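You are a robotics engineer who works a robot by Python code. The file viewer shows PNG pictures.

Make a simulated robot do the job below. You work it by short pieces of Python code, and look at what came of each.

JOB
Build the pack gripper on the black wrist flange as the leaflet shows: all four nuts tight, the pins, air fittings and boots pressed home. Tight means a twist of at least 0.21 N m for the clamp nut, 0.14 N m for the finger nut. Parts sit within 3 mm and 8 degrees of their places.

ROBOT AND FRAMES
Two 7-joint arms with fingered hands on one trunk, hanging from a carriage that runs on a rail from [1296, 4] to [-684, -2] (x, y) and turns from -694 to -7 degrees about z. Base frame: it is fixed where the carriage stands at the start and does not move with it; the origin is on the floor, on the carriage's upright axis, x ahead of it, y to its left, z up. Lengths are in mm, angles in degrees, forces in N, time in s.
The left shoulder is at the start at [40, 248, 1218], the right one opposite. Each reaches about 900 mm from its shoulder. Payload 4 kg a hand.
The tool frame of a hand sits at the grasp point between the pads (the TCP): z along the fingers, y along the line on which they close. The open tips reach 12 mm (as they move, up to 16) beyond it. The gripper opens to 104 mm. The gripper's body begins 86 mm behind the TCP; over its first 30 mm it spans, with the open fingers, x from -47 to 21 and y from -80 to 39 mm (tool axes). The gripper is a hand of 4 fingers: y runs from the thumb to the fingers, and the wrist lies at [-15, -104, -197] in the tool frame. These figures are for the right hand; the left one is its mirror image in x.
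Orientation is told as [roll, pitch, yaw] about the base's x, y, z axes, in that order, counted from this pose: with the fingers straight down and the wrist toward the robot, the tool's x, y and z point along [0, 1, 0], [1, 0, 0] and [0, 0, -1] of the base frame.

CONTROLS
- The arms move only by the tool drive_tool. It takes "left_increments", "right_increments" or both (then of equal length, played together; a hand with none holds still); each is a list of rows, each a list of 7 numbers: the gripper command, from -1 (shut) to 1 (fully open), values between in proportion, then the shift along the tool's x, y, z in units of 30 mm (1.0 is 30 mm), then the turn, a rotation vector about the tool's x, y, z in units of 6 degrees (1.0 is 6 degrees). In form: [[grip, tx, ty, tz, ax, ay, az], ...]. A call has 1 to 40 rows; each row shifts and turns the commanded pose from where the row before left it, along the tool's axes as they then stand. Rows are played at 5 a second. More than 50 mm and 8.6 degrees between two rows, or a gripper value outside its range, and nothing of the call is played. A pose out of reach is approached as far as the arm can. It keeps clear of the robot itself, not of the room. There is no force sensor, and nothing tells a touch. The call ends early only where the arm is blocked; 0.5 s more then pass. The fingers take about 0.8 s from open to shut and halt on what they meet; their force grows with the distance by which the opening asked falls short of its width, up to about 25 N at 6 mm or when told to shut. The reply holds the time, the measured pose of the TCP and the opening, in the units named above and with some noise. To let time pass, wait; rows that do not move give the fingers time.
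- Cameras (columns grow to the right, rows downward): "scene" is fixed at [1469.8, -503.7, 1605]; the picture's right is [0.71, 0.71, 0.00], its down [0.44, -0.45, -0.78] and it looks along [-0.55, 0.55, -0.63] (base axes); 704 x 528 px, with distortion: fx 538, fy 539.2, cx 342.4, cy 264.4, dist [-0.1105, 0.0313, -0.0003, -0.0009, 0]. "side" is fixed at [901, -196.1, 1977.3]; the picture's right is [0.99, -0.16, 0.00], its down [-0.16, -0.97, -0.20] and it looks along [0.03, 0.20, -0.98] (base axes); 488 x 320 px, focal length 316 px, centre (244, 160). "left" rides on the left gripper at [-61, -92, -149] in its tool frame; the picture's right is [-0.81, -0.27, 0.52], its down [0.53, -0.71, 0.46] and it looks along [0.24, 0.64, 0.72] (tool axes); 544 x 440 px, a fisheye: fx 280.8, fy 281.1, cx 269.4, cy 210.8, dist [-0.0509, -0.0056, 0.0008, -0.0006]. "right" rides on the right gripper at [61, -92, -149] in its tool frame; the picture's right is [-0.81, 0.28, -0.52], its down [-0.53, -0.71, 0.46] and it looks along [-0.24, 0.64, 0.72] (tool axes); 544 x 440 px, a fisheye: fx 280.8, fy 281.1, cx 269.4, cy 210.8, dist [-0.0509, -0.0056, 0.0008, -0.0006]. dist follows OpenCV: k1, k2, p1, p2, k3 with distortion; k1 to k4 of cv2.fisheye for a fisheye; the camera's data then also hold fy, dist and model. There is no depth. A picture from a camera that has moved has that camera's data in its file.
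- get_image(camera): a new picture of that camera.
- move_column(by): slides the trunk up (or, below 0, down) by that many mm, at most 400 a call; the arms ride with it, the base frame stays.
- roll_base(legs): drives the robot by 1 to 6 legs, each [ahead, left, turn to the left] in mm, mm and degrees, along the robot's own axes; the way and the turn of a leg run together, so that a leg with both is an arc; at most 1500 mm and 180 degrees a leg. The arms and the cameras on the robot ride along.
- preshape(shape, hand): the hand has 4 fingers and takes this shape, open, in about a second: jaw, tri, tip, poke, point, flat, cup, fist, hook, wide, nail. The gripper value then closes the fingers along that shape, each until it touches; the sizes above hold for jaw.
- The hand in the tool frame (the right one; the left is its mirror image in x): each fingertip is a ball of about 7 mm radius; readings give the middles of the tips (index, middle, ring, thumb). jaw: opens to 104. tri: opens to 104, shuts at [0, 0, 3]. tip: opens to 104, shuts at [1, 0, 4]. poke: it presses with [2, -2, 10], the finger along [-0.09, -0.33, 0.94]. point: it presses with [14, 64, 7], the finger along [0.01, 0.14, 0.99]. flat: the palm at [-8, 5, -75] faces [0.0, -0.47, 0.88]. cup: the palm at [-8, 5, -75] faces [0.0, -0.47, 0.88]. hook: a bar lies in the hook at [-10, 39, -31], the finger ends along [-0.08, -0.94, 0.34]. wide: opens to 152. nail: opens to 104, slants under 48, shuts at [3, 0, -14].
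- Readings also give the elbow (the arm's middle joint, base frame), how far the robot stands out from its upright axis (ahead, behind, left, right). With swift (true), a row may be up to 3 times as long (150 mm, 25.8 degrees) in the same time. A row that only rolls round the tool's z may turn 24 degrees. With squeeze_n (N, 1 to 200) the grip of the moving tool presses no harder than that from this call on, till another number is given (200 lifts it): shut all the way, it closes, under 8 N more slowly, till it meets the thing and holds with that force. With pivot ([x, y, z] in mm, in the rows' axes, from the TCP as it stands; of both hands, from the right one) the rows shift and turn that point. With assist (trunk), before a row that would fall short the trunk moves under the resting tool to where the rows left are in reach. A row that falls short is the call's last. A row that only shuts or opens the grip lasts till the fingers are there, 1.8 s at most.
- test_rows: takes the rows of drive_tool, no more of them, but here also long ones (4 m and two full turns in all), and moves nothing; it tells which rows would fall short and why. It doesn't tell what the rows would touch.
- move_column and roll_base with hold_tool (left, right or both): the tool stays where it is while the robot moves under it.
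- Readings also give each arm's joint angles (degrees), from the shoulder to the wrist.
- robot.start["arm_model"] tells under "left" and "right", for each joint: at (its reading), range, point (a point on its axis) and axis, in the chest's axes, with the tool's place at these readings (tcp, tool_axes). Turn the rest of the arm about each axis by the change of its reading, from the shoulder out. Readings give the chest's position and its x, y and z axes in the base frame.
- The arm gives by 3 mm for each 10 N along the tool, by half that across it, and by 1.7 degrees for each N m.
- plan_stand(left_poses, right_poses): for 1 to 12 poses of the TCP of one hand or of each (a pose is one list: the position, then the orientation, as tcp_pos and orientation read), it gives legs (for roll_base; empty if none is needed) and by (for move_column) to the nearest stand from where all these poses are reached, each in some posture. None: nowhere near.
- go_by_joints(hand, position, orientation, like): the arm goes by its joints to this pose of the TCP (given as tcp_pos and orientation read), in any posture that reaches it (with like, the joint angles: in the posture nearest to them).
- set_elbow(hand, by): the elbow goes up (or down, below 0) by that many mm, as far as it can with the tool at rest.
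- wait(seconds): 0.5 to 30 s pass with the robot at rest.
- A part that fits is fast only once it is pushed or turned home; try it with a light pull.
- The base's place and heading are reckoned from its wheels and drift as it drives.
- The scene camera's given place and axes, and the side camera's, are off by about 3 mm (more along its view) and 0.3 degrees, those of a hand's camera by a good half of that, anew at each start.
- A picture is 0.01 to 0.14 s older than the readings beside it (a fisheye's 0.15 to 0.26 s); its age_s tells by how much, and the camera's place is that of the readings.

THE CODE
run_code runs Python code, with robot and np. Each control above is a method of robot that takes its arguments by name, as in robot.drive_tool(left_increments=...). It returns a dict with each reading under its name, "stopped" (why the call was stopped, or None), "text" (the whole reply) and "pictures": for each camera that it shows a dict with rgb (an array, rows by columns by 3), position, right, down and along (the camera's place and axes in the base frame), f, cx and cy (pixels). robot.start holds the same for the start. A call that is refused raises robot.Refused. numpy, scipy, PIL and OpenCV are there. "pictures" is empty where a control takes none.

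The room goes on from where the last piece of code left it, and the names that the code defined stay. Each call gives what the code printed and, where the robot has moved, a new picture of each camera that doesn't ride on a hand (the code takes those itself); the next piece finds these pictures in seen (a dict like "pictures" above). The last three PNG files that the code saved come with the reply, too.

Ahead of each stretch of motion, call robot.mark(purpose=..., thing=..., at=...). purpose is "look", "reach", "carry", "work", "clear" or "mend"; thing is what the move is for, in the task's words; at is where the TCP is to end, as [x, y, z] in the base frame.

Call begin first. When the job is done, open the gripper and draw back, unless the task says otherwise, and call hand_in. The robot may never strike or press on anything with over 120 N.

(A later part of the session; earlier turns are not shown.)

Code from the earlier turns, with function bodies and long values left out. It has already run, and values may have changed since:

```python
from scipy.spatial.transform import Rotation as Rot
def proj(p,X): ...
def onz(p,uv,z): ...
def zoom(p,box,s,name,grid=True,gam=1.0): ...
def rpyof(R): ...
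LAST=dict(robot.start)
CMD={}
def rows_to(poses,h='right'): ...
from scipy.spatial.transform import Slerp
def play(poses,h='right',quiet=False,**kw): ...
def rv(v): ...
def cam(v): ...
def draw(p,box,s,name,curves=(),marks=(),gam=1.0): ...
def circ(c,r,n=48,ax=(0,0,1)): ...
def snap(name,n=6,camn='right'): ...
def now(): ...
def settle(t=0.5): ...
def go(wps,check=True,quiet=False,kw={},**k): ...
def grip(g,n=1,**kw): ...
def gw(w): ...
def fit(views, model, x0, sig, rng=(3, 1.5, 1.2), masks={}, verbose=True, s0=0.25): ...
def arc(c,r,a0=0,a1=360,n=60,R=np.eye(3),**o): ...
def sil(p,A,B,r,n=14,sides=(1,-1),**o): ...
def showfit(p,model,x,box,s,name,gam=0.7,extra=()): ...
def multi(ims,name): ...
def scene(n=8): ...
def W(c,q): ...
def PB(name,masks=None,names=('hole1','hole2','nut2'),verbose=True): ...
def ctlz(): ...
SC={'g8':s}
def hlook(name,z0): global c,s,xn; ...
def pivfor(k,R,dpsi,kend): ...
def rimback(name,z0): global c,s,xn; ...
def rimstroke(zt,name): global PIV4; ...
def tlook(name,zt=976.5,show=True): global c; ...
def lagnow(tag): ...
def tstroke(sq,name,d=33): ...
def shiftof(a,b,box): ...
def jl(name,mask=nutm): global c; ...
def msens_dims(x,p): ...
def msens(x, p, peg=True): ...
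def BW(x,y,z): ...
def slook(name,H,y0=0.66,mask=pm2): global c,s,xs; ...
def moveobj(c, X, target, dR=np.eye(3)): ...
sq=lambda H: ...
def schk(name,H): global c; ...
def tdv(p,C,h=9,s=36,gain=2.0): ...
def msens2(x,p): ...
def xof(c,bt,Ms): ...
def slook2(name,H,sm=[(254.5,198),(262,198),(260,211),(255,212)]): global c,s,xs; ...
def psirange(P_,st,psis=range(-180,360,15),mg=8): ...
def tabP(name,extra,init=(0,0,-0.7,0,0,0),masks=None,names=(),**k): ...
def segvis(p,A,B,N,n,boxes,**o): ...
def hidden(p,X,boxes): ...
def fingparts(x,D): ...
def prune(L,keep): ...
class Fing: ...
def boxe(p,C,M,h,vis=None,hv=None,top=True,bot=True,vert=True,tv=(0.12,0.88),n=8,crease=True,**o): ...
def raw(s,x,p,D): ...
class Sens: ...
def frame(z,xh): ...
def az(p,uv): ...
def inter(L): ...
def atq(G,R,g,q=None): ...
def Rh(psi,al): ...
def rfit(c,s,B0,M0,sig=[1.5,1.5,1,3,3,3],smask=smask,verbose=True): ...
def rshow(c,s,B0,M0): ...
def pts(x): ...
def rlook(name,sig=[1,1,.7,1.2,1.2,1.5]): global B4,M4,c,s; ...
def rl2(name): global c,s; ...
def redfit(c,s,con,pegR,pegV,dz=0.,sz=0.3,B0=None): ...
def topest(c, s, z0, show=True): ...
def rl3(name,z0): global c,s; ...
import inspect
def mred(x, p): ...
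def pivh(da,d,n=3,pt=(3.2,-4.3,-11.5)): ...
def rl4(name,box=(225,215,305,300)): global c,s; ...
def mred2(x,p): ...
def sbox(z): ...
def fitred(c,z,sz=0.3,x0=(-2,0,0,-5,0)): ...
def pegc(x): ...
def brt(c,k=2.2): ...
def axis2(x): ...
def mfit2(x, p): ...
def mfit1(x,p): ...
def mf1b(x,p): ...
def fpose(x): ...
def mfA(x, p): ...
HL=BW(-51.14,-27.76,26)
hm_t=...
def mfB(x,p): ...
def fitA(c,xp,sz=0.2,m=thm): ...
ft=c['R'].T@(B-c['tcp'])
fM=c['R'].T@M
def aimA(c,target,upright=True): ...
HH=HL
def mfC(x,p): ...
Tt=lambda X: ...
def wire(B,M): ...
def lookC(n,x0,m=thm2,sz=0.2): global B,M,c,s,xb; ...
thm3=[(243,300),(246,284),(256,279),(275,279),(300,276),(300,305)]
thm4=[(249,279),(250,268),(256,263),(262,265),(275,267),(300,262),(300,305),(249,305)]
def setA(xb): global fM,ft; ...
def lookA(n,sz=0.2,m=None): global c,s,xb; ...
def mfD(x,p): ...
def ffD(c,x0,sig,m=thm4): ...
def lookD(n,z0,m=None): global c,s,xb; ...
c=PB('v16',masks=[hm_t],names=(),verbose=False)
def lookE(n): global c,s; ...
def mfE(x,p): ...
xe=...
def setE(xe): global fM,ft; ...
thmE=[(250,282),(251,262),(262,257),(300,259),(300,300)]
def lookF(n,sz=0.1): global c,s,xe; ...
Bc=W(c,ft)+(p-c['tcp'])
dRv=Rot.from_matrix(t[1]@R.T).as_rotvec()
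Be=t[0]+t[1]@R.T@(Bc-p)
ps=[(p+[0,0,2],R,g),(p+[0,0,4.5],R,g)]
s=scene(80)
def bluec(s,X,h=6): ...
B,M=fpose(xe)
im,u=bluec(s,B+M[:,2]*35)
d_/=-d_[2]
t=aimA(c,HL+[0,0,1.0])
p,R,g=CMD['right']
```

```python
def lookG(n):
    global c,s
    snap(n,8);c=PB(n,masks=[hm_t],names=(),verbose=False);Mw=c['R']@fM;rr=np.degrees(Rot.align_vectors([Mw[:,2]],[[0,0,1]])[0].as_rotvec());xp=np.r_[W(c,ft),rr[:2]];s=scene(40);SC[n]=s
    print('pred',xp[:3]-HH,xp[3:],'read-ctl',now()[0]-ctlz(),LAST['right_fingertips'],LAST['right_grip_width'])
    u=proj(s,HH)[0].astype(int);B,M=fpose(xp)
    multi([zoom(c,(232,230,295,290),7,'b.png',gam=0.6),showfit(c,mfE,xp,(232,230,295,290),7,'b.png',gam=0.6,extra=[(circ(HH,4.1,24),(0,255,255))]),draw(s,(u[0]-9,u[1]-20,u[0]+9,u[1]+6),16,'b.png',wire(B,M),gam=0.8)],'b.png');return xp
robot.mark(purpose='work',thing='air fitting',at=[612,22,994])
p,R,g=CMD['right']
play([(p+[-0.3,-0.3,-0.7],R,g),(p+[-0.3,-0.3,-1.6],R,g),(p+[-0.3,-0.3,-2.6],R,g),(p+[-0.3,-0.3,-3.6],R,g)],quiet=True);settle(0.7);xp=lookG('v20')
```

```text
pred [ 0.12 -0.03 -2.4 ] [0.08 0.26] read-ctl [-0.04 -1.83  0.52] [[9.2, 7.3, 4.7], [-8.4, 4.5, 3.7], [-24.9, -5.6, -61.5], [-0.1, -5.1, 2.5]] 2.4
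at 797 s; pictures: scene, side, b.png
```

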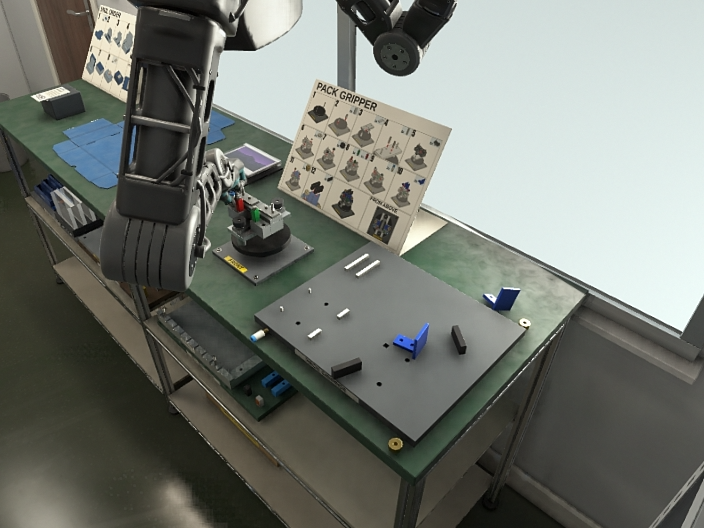

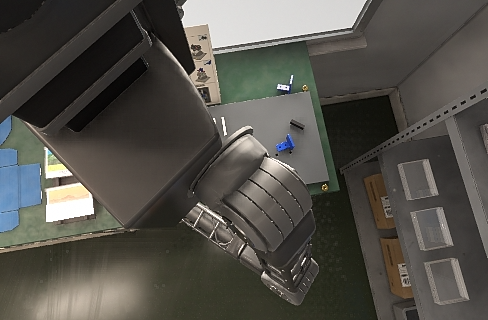

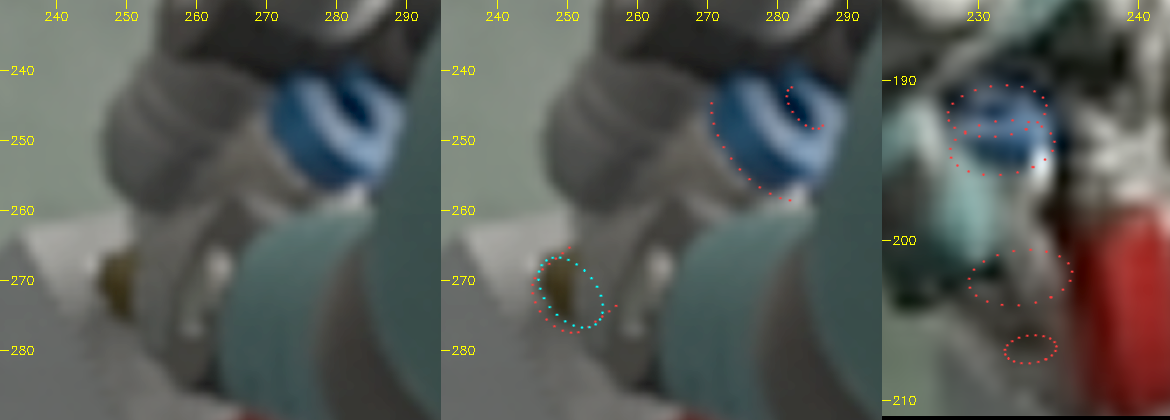

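```python
print([W(c,t)-HH for t in np.array(LAST['right_fingertips'])[[0,1,3]]])
p,R,g=CMD['right']
play([(p+[0,0,-1.0*i],R,g) for i in (1,2,3,4)],quiet=True);settle(0.7);xp=lookG('v21')
```

```text
[array([-9.45, -4.67, 16.54]), array([ 5.24,  5.35, 18.08]), array([ 5.98, -7.12, 15.55])]
pred [-0.13 -0.17 -5.89] [0.07 0.26] read-ctl [ 0.46  0.39 -0.13] [[9.2, 7.3, 4.7], [-8.4, 4.5, 3.7], [-24.9, -5.6, -61.5], [-0.1, -5.1, 2.5]] 2.4
at 799 s; pictures: scene, side, b.png
```

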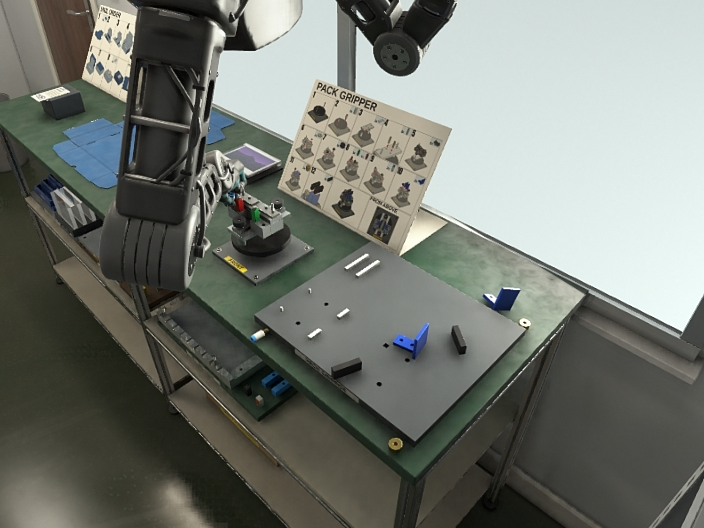

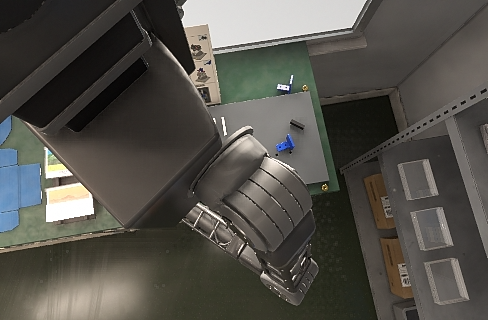

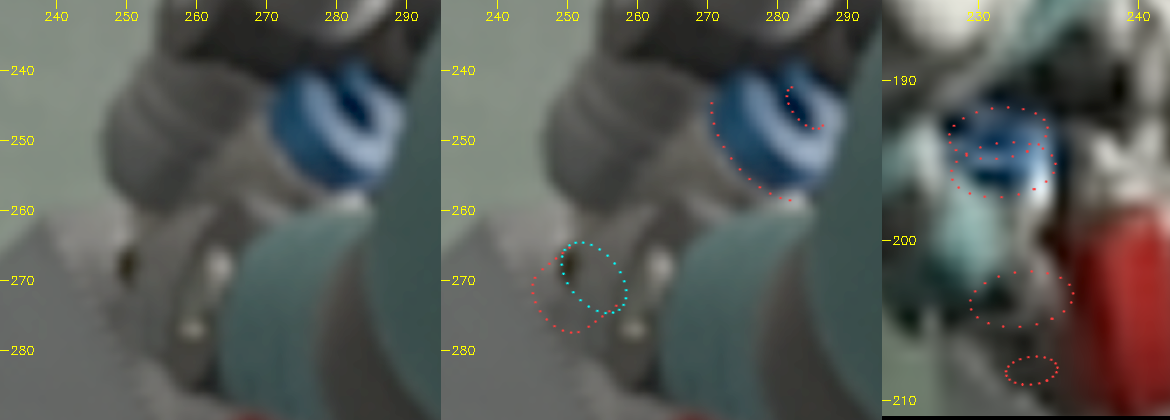

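```python
p,R,g=CMD['right']
play([(p+[0,0,-1.0*i],R,g) for i in (1,2,3)],quiet=True);settle(0.7);xp=lookG('v22');print([W(c,t)-HH for t in np.array(LAST['right_fingertips'])[[0,1,3]]])
```

```text
pred [-1.13 -0.63 -7.9 ] [0.1  0.24] read-ctl [-2.26 -1.78  1.32] [[9.1, 7.7, 4.6], [-9.3, 5.0, 3.0], [-24.9, -5.6, -61.5], [0.5, -6.9, 1.8]] 1.8
[array([-10.88,  -4.99,  11.27]), array([ 4.39,  5.51, 13.48]), array([ 5.64, -9.53, 10.1 ])]
at 801 s; pictures: scene, side, b.png
```

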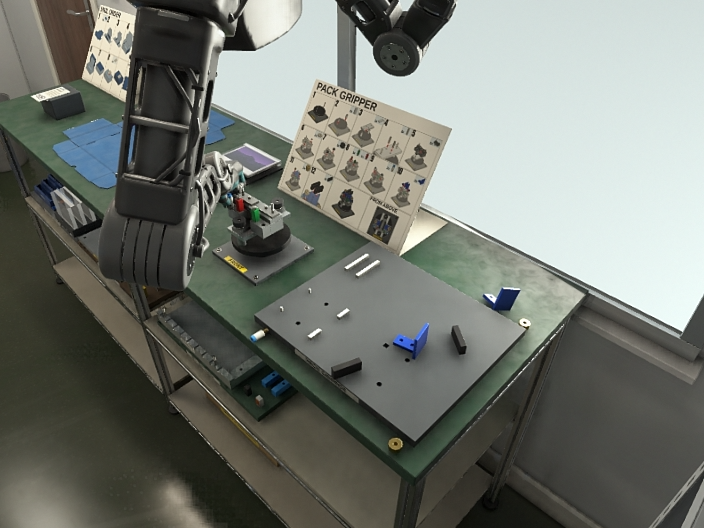

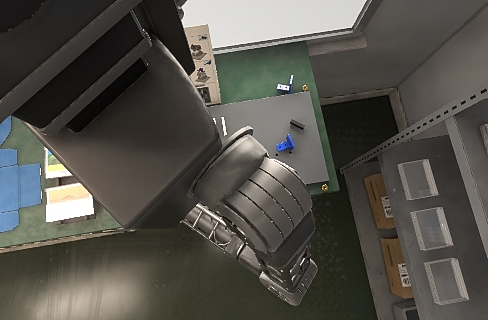

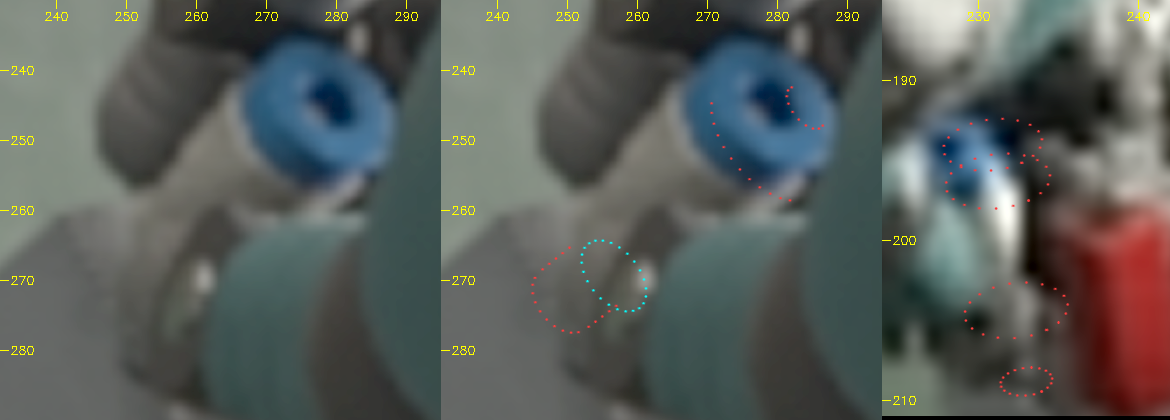

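```python
robot.mark(purpose='clear',thing='air fitting',at=[612,22,996])
p,R,g=CMD['right']
play([(p+[0,0,1.5],R,gw(5)),(p+[0,0,2.8],R,gw(11)),(p+[0,0,4],R,gw(18)),(p+[0,0,6],R,gw(26))],quiet=True,squeeze_n=200);settle(0.7);xp=lookG('v23');print([W(c,t)-HH for t in np.array(LAST['right_fingertips'])[[0,1,3]]])
```

```text
pred [-1.57  1.84 -1.44] [0.36 0.41] read-ctl [-1.05  1.95  1.89] [[8.4, 20.3, 3.7], [-9.2, 20.9, 4.0], [-24.9, -6.9, -56.0], [0.4, -20.9, 3.5]] 26.9
[array([-19.16,   6.03,  22.62]), array([-6.97, 18.67, 24.01]), array([ 14.5 , -15.91,  10.49])]
at 806 s; pictures: scene, side, b.png
```

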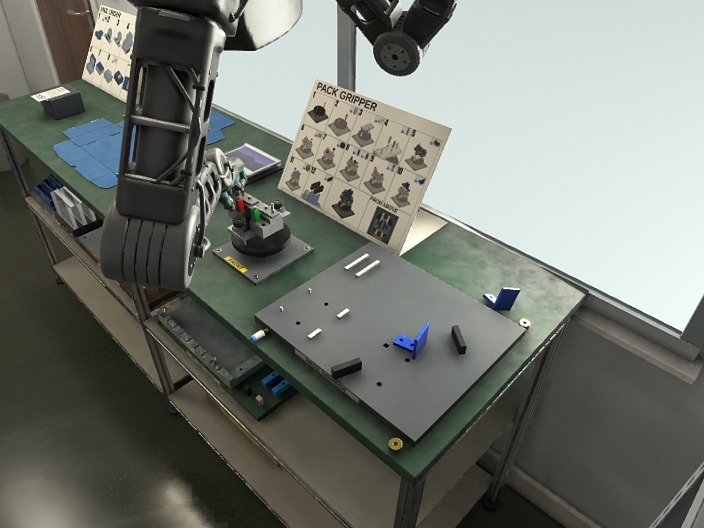

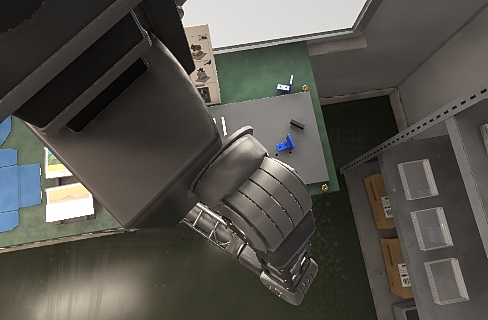

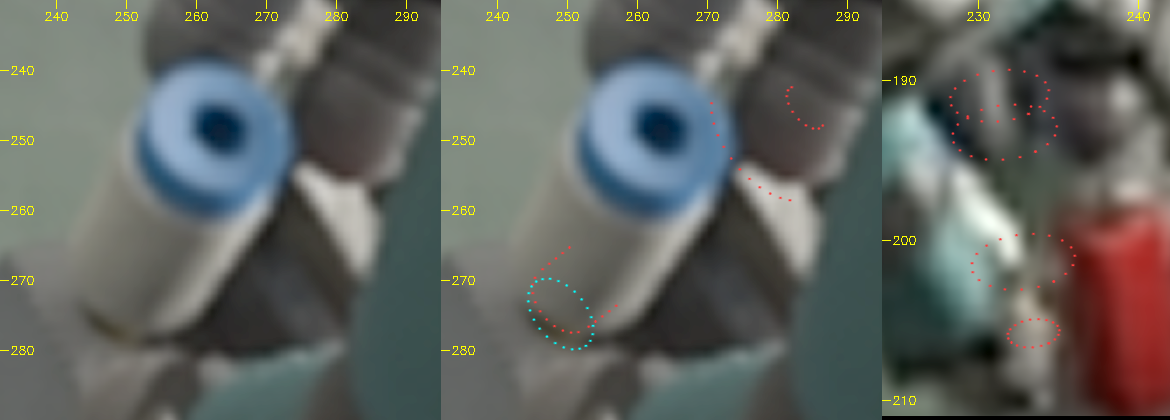

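```python
snap('v24',12);c=PB('v24',masks=[hm_t],names=(),verbose=False);s=scene(60)
def mfF(x,p):
    B,M=fpose(x);a=M[:,2];v=M.T@(p['position']-B);a0=np.degrees(np.arctan2(v[1],v[0]))
    return sil(p,B+a*13,B+a*28,6.95,8,pol=0,thr=1.5)+[arc(B+a*11.5,6.95,a0-75,a0+75,14,M,pol=0,thr=1.5),arc(B+a*37.2,6.55,a0+90,a0+270,16,M,ch=(0,-0.3,-1),thr=4),arc(B+a*32.0,6.6,a0-70,a0+70,10,M,ch=(1,0,-0.5),thr=3),arc(B+a*37.5,2.3,0,360,14,M,pol=1,thr=3)]
for z in (-1,-3,-5):
    T_=onz(c,(263.3,248.7),HL[2]+z+35);F_=onz(c,(251,269.5),HL[2]+z+11);a_=(T_-F_)/np.linalg.norm(T_-F_);rr=np.degrees(Rot.align_vectors([a_],[[0,0,1]])[0].as_rotvec())
    xe=fit([c],mfF,np.r_[(F_-a_*11.5)[:2],HL[2]+z,rr[:2]],[3,3,0.05,8,8],rng=(3,2,1.5,1.2),verbose=False);B,M=fpose(xe);print(B-HL,xe[3:],'top',B+M[:,2]*37.7-HL,'at rim',B-M[:,2]*(B-HL)[2]/M[2,2]-HL)
    if z==-3: xe1=xe
B,M=fpose(xe1)
multi([showfit(c,mfF,xe1,(228,225,298,295),8,'b.png',gam=0.7,extra=[(circ(HH,4.1,24),(0,255,255))]),zoom(s,(218,186,240,212),14,'b.png',gam=0.7),draw(s,(218,186,240,212),14,'b.png',wire(B,M),gam=0.7)],'b.png');
draw(c,(170,170,370,370),5,'c.png',[],marks=[W(c,t) for t in LAST['right_fingertips']],gam=0.7);
```

```text
[ 4.52 -2.6  -1.  ] [ 20.13 -16.1 ] top [ -5.72 -15.4   32.95] at rim [ 4.22 -2.98  0.  ]
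[ 1.75 -0.69 -3.  ] [ 19.2 -13.8] top [ -7.07 -12.97  31.54] at rim [ 0.98 -1.76  0.  ]
[-0.11  4.01 -5.  ] [ 21.75 -12.88] top [-8.31 -9.85 29.09] at rim [-1.31  1.98  0.  ]
at 806 s; pictures: b.png, c.png
```

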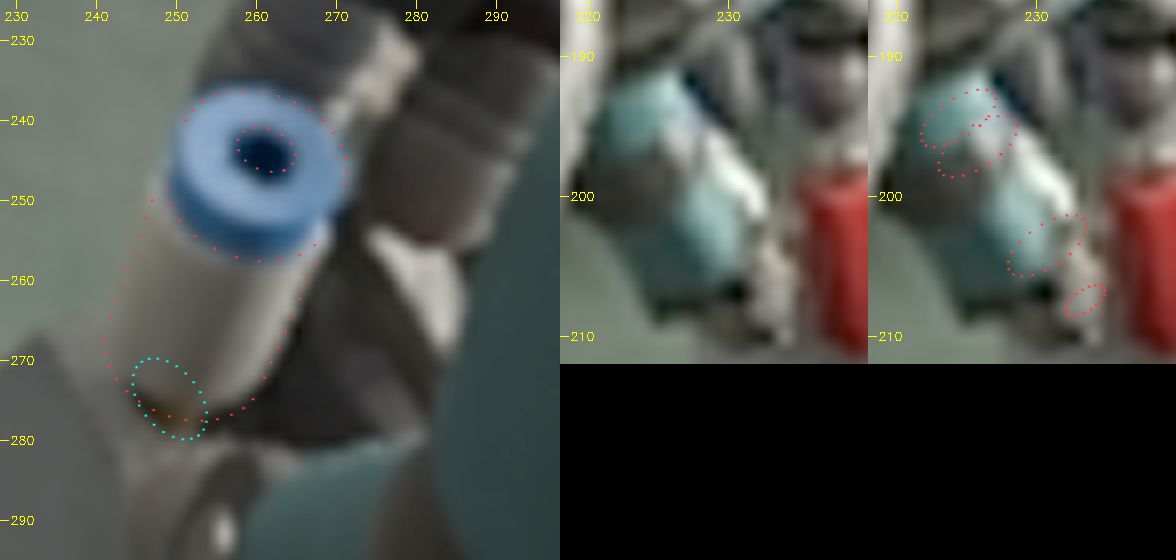

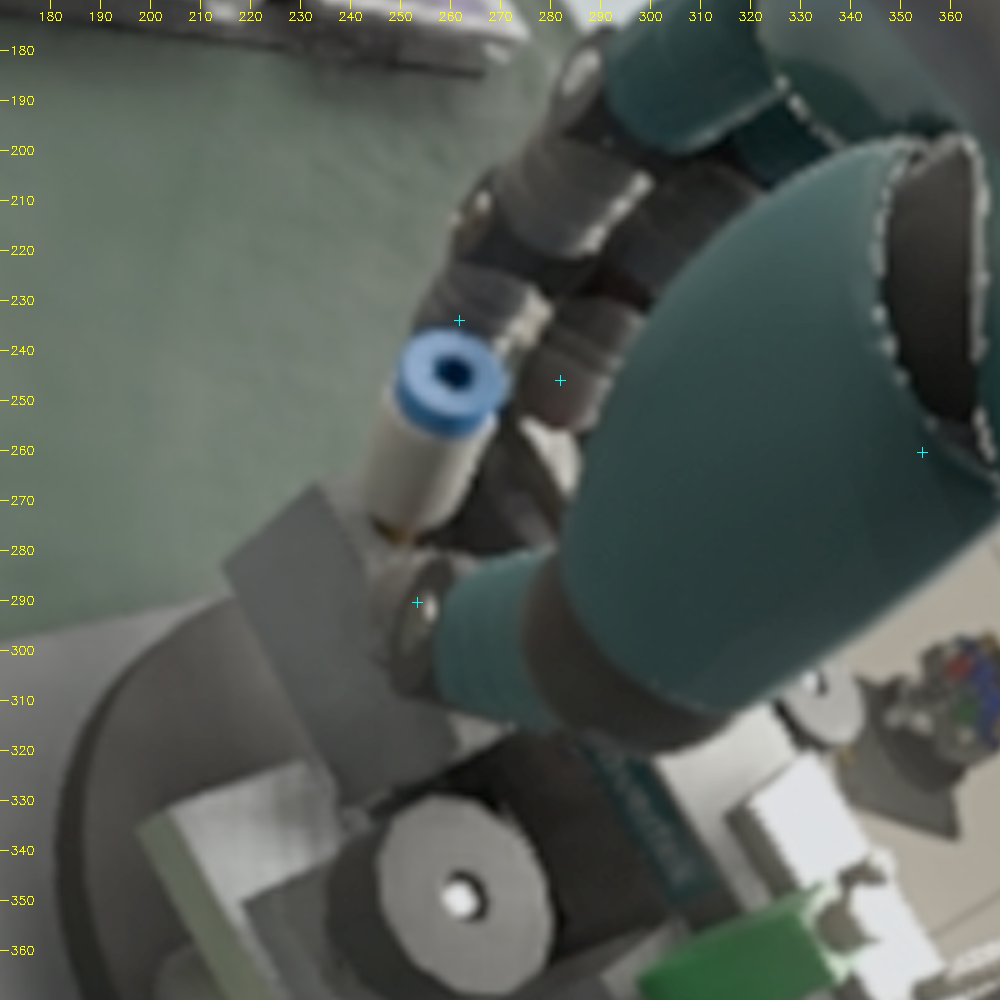

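```python
def fitF(c,x0,m=None,lam=0.35):
    # spigot in the hole: the axis meets the rim plane near the hole's centre. x: rim point x,y, depth along axis, tilts
    def md(x,p):
        M=rv([x[3],x[4],0]);return mfF(np.r_[HH+[x[0],x[1],0]-M[:,2]*x[2],x[3],x[4]],p)
    x=fit([c],md,x0,[lam,lam,4,8,8],rng=(3,2,1.5,1.2),verbose=False,masks={0:[m]} if m else {});M=rv([x[3],x[4],0])
    return x,np.r_[HH+[x[0],x[1],0]-M[:,2]*x[2],x[3],x[4]]
xq,xe=fitF(c,[0,0,4,20,-13]);B,M=fpose(xe);print(xq,B+M[:,2]*37.7-HL)
robot.mark(purpose='mend',thing='air fitting',at=[605,18,1001])
Rt=M@Rh(135,0);G=B+M[:,2]*27.5;T=G-Rt@np.array([0,0.8,3.2]);p,R,g=CMD['right'];dR=Rt@c['R'].T;print(T,rpyof(Rt))
go([(p+(T-c['tcp'])*[0.5,0.5,0.9],Slerp([0,1],Rot.from_matrix([R,dR@R]))(0.5).as_matrix(),g),(p+T-c['tcp'],dR@R,g)],v=4,w=4,quiet=True);settle(0.8)
snap('v25',10);c=PB('v25',masks=[hm_t],names=(),verbose=False)
xq,xe=fitF(c,np.r_[0,0,xq[2:]],thm3);B,M=fpose(xe);print(xq,'grip point in tool',c['R'].T@(B+M[:,2]*27.5-c['tcp']),'axis in tool',c['R'].T@M[:,2])
showfit(c,mfF,xe,(225,220,305,300),9,'b.png',gam=0.7,extra=[(circ(HH,4.1,24),(0,255,255))]);
```

```text
[ -0.17   0.13   3.22  22.08 -11.92] [ -7.12 -12.74  31.23]
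[ 604.93   16.5  1001.14] [-24.16  -6.98 136.49]
[  0.11   0.06   2.93  22.24 -13.73] grip point in tool [-0.85  3.2   2.39] axis in tool [ 0.02  0.01 -1.  ]
at 810 s; pictures: scene, side, b.png
```

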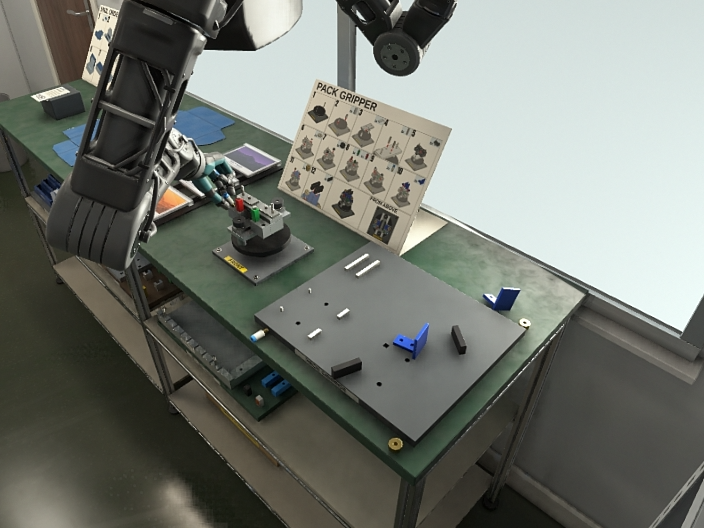

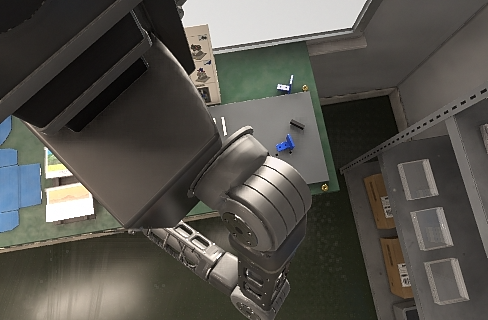

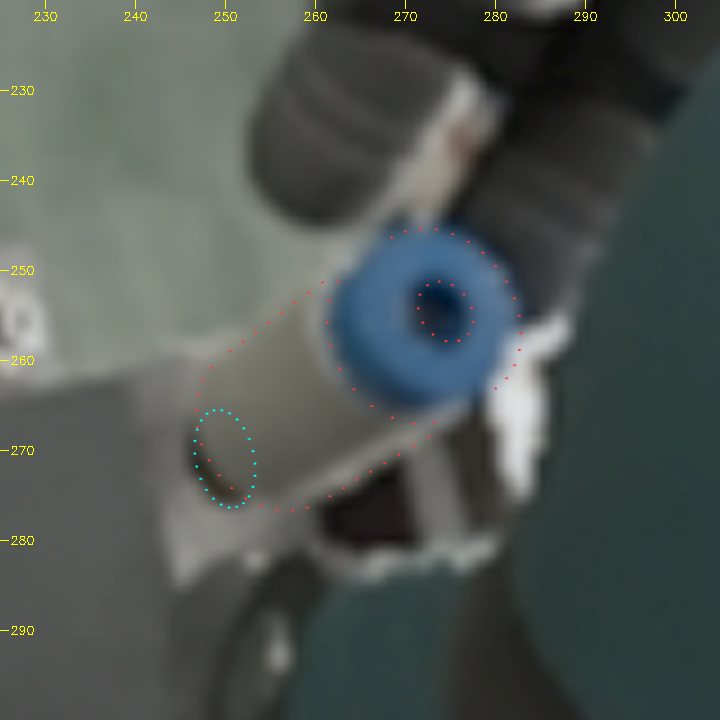

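```python
p,R,g=CMD['right'];p2=p+R@np.array([-0.7,2.3,0.3])
play([(p+(p2-p)*0.6,R,gw(23)),(p2,R,gw(20))],quiet=True)
grip(-1,1,squeeze_n=2.5);settle(0.8)
snap('v26',10);c=PB('v26',masks=[hm_t],names=(),verbose=False)
xq,xe=fitF(c,np.r_[0,0,xq[2:]],thm4);B,M=fpose(xe);print(xq,'grip point in tool',c['R'].T@(B+M[:,2]*27.5-c['tcp']),'axis in tool',c['R'].T@M[:,2],LAST['right_fingertips'],LAST['right_grip_width'])
showfit(c,mfF,xe,(225,220,305,300),9,'b.png',gam=0.7,extra=[(circ(HH,4.1,24),(0,255,255))]);
```

```text
[  0.04  -0.01   3.62  21.62 -12.79] grip point in tool [-0.42  1.24  2.86] axis in tool [ 0.    0.01 -1.  ] [[8.8, 12.5, 4.6], [-9.3, 10.8, 2.5], [-25.0, -5.3, -59.4], [0.4, -11.5, 2.7]] 7.9
at 813 s; pictures: scene, side, b.png
```

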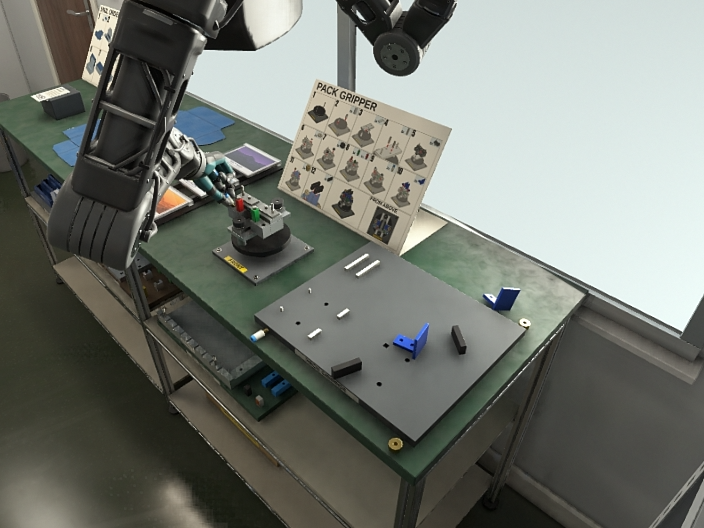

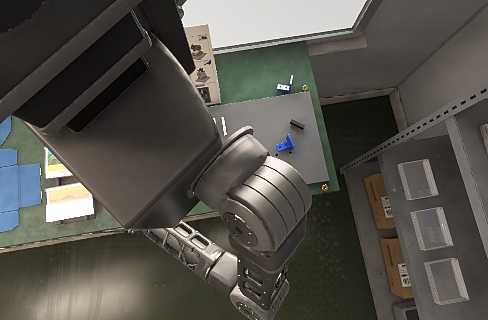

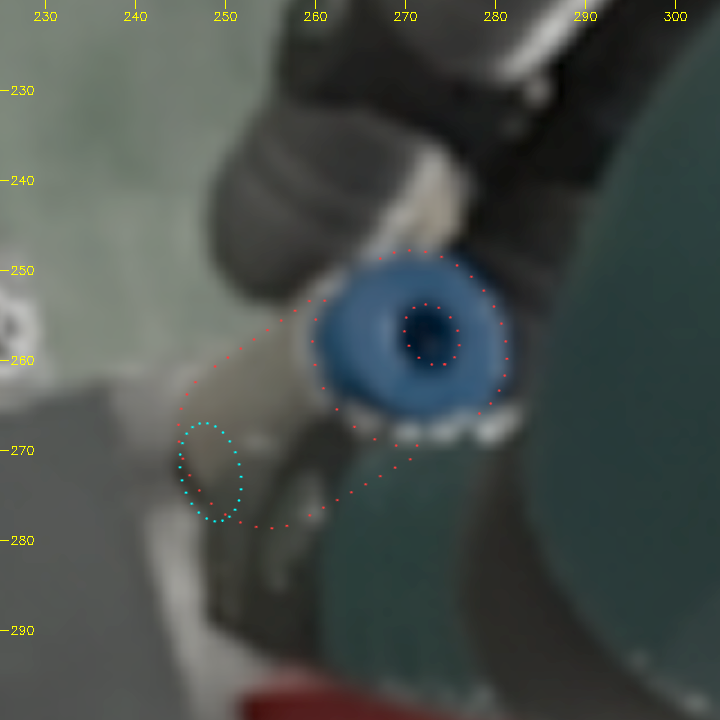

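```python
robot.mark(purpose='work',thing='air fitting',at=[610,27,1001])
setE(xe);p,R,g=CMD['right'];piv=HL+(p-c['tcp']);dRv=Rot.align_vectors([[0,0,1]],[M[:,2]])[0].as_rotvec();ps=[]
for f,dz in zip((0.08,0.24,0.42,0.6,0.77,0.9,1.0),(0.4,0.7,1.0,1.3,1.7,2.2,2.6)):
    dR=Rot.from_rotvec(dRv*f).as_matrix();ps.append((piv+dR@(p-piv)-[0,0,dz],dR@R,g))
play(ps,quiet=True);settle(0.8)
def lookH(n,m=thm4,x0=None):
    global c,xq,xe,B,M,s
    snap(n,10);c=PB(n,masks=[hm_t],names=(),verbose=False);s=scene(30)
    xq,xe=fitF(c,x0 if x0 is not None else [0,0,-(W(c,ft)-HH)[2],0,0],m);B,M=fpose(xe)
    print('rim xy, depth, lean',xq,'rigid',W(c,ft)-HH,'tcp',c['tcp']-HH,rpyof(c['R']),'read-ctl',now()[0]-ctlz(),LAST['right_fingertips'],LAST['right_grip_width'])
    u=proj(s,HH)[0].astype(int)
    multi([zoom(c,(230,230,295,295),7,'b.png',gam=0.7),showfit(c,mfF,xe,(230,230,295,295),7,'b.png',gam=0.7,extra=[(circ(HH,4.1,24),(0,255,255))]),draw(s,(u[0]-9,u[1]-20,u[0]+9,u[1]+6),16,'b.png',wire(B,M),gam=0.8)],'b.png')
lookH('v27')
```

```text
rim xy, depth, lean [-0.39 -0.17  9.82  1.18 -2.84] rigid [-0.61 -0.25 -6.55] tcp [-0.12 -1.48 23.8 ] [ -0.03  -0.53 134.81] read-ctl [-0.52 -2.23  1.26] [[9.1, 10.7, 3.6], [-8.6, 9.6, 3.2], [-25.2, -6.4, -60.6], [0.8, -9.7, 2.7]] 7.1
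at 815 s; pictures: scene, side, b.png
```

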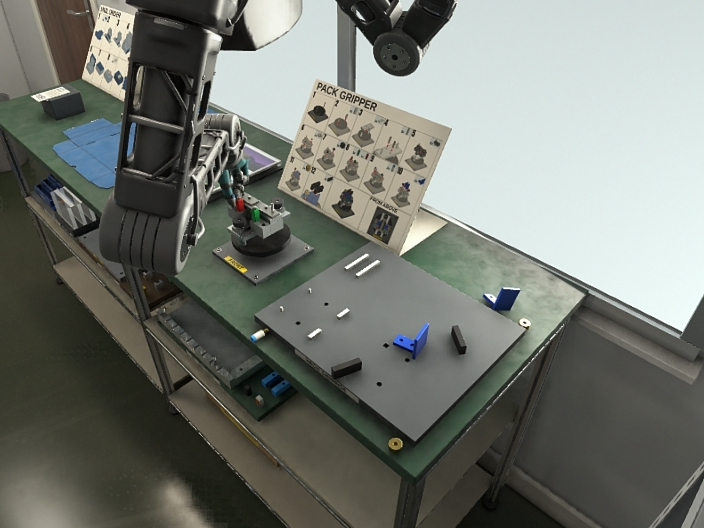

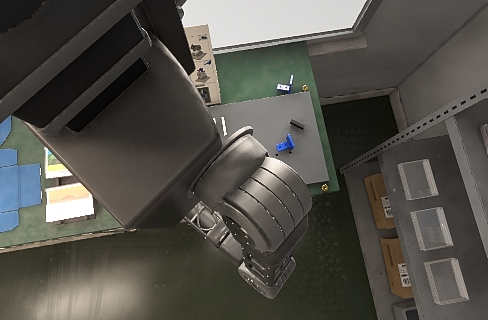

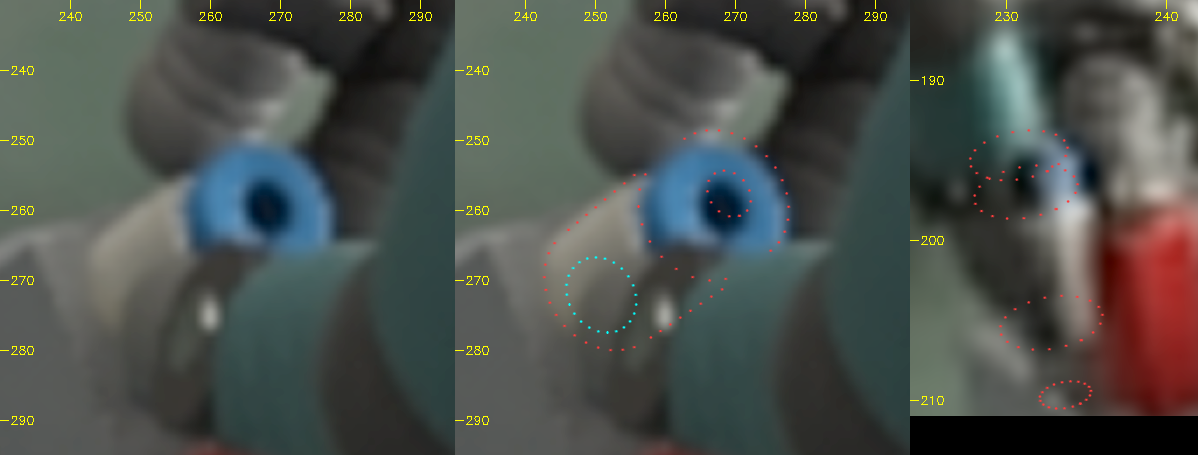

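```python
lookH('v28',x0=[0,0,11.5,0,0],m=[(247,279),(249,268),(256,264),(262,265),(275,265),(300,262),(300,305),(247,305)])
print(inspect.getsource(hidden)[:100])
```

```text
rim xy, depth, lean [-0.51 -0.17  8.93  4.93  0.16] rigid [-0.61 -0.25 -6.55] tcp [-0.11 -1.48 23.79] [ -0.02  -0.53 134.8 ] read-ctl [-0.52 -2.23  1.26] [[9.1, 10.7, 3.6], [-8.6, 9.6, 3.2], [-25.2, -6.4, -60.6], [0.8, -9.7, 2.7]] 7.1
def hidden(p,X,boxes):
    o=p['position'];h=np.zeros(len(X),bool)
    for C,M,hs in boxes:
at 815 s; pictures: scene, side, b.png
```

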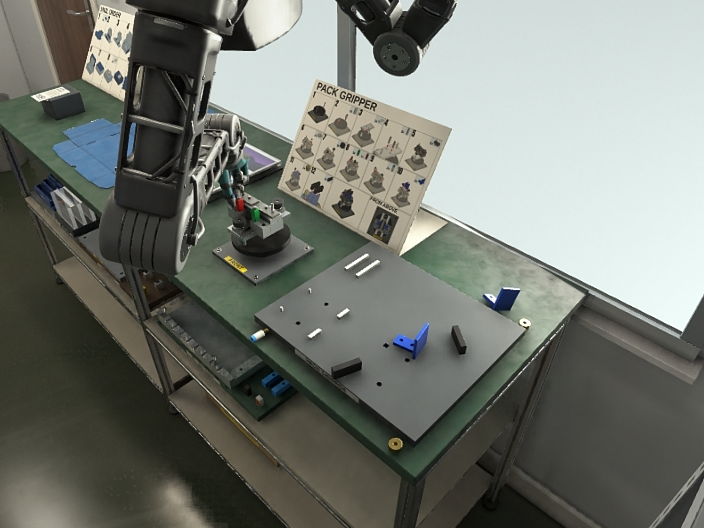

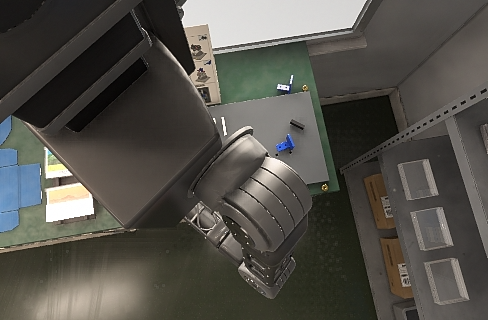

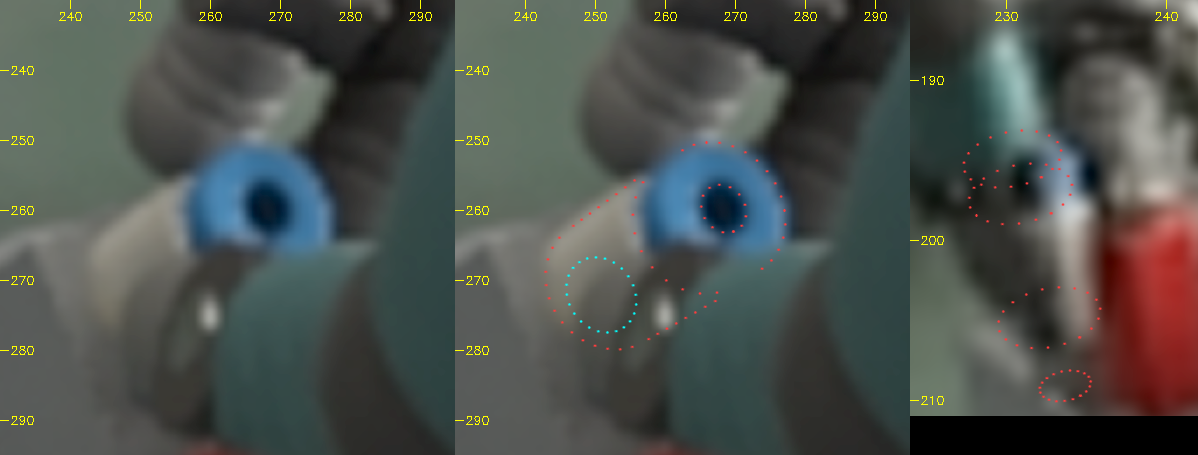

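```python
robot.mark(purpose='reach',thing='air fitting',at=[610,27,1019])
p,R,g=CMD['right']
play([(p,R,gw(14)),(p+[0,0.8,0.5],R,gw(21)),(p+[0,1.2,4],R,gw(23)),(p+[0,1.2,11],R,gw(23)),(p+[0,1.2,17.5],R,gw(23))],quiet=True,squeeze_n=200);settle(0.8)
lookH('v29',x0=[0,0,10,0,0],m=[(243,300),(246,286),(256,281),(275,281),(300,276),(300,305)])
```

```text
rim xy, depth, lean [-0.28 -0.04  9.7   2.13  1.47] rigid [ 0.22  1.6  10.14] tcp [ 0.83  0.58 40.5 ] [  0.4  -0.4 134.8] read-ctl [-0.72  0.08  0.74] [[9.4, 18.0, 4.4], [-8.5, 17.5, 3.7], [-25.2, -6.7, -54.9], [-0.1, -20.4, 2.7]] 23.0
at 818 s; pictures: scene, side, b.png
```

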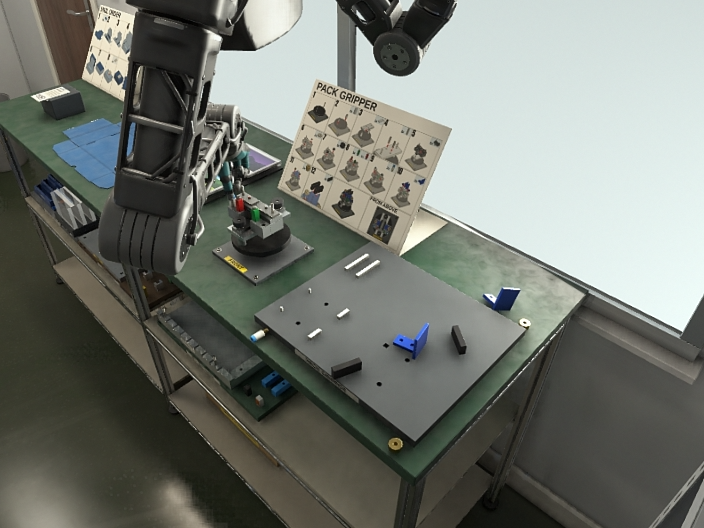

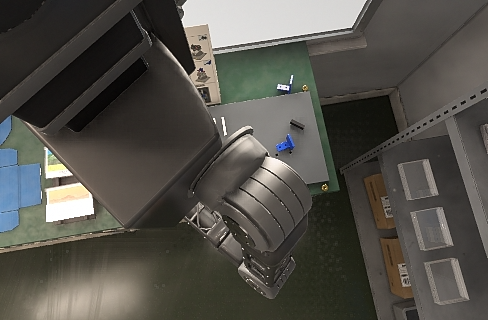

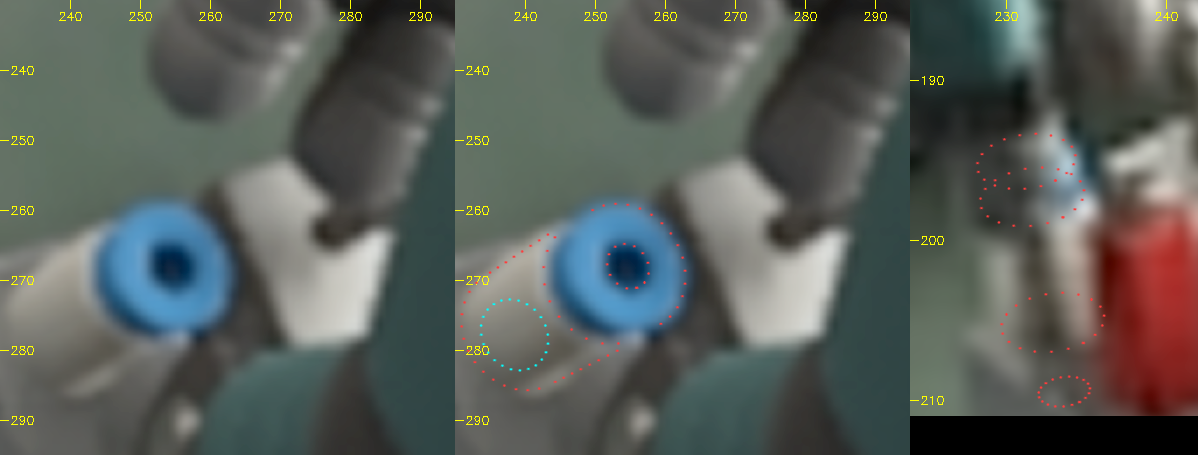

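```python
robot.mark(purpose='work',thing='air fitting',at=[611,26,1008])
p,R,g=CMD['right'];top0=B+M[:,2]*37.6
play([(p+[0,-1.0,0],R,gw(4))],quiet=True);grip(-1,1,squeeze_n=12)
p,R,g=CMD['right']
play([(p+[0,0,-z],R,g) for z in (2,4,6,8,10)],quiet=True);settle(0.6)
def lookP(n,box=(225,230,295,300)):
    global c,s
    snap(n,8);c=PB(n,masks=[hm_t],names=(),verbose=False);s=scene(30)
    print('tcp',c['tcp']-HH,'read-ctl',now()[0]-ctlz(),LAST['right_fingertips'],[W(c,t)-HH for t in np.array(LAST['right_fingertips'])[[0,1,3]]])
    u=proj(s,HH)[0].astype(int);xs=np.r_[HH-[0,0,11.5],0,0]
    multi([zoom(c,box,6,'b.png',gam=0.7),showfit(c,mfF,xs,box,6,'b.png',gam=0.7),draw(s,(u[0]-9,u[1]-20,u[0]+9,u[1]+6),16,'b.png',wire(*fpose(xs)),gam=0.8)],'b.png')
lookP('v30')
```

```text
tcp [-0.22  0.95 34.1 ] read-ctl [0.44 0.86 3.03] [[8.7, 2.1, 3.7], [-8.0, 1.9, 1.3], [-24.9, -3.8, -64.9], [0.2, -3.0, 1.6]] [array([-7.92, -3.67, 30.46]), array([ 4.1 ,  7.94, 32.78]), array([ 1.73, -1.31, 32.46])]
at 822 s; pictures: scene, side, b.png
```

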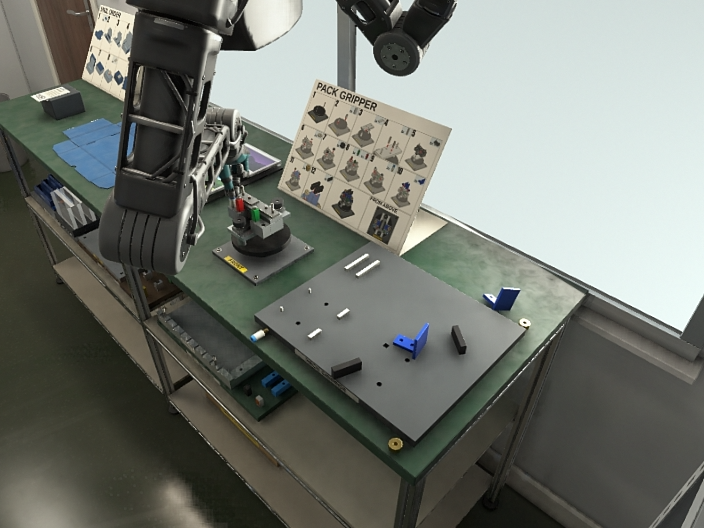

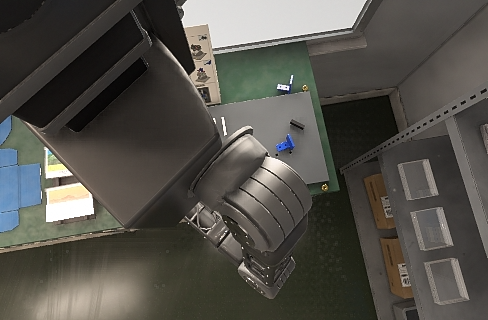

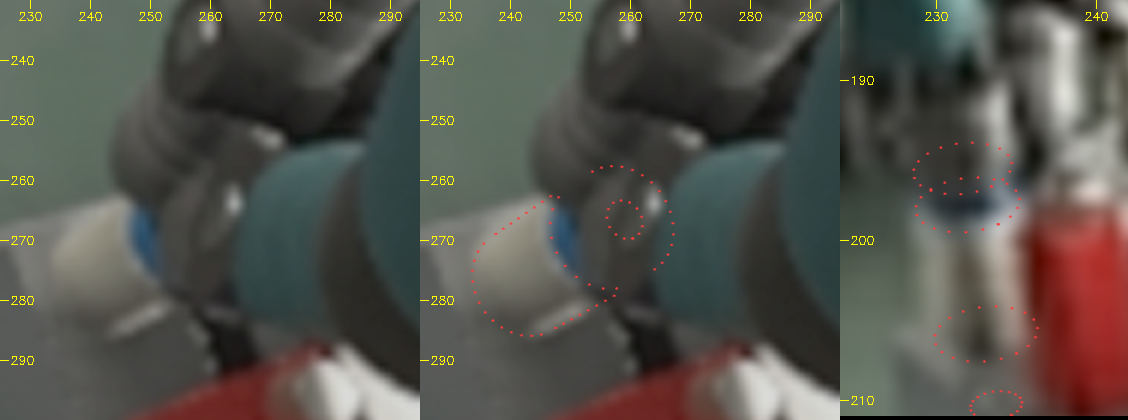

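```python
p,R,g=CMD['right']
play([(p+[0.3,-0.5,-z],R,g) for z in (1.5,3,4.5)],quiet=True);settle(0.6);lookP('v31')
```

```text
tcp [-1.1   0.34 33.72] read-ctl [-2.48  1.66  7.61] [[8.7, 2.1, 3.7], [-9.2, 1.8, 1.3], [-25.2, -4.3, -65.7], [-0.3, -3.1, 2.7]] [array([-8.81, -4.28, 30.12]), array([ 4.14,  8.1 , 32.38]), array([ 1.25, -1.64, 30.98])]
at 823 s; pictures: scene, side, b.png
```

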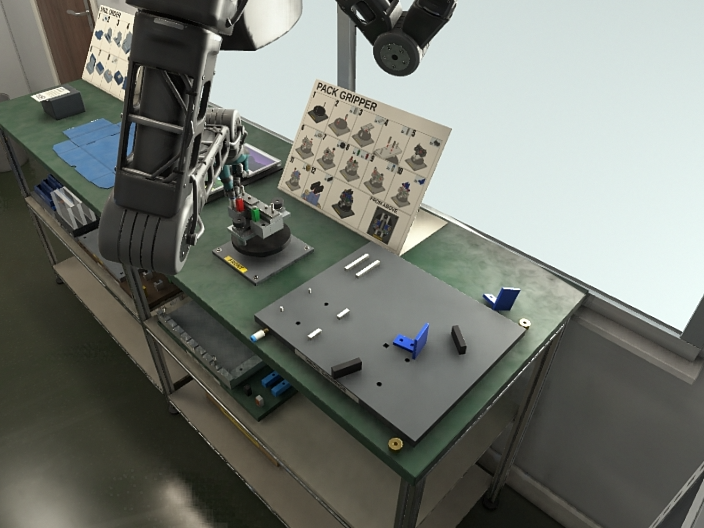

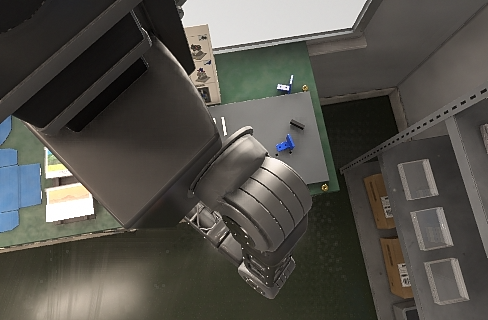

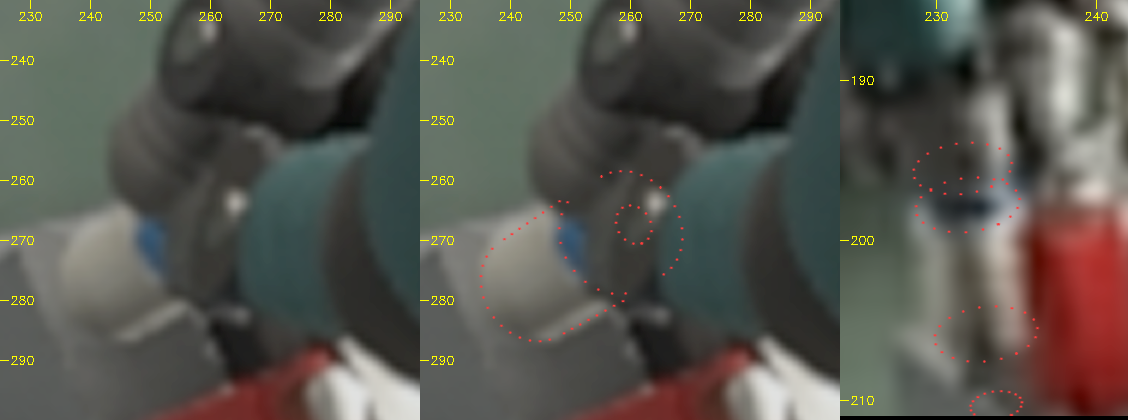

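```python
robot.mark(purpose='work',thing='air fitting',at=[611,26,1001])
p,R,g=CMD['right']   # commanded height is about 26 over the block
play([(p+[0,0,5],R,-1),(p+[0,0,11],R,gw(4)),(p+[0,0,12],R,gw(22)),(p+[0,0,11],R,gw(23)),(p+[0,0,5],R,gw(23)),(p+[0,0,0],R,gw(22)),(p+[0,0,-1.8],R,gw(20))],quiet=True,squeeze_n=200)
grip(-1,1,squeeze_n=3);settle(0.6);lookP('v32')
```

```text
tcp [ 0.52 -0.42 24.67] read-ctl [0.05 1.09 0.54] [[8.6, 4.0, 4.3], [-9.0, 7.8, 3.7], [-24.4, -5.5, -59.3], [0.1, -8.7, 1.5]] [array([-8.44, -3.64, 20.46]), array([ 1.37, 11.46, 20.99]), array([ 6.57, -6.66, 23.09])]
at 828 s; pictures: scene, side, b.png
```

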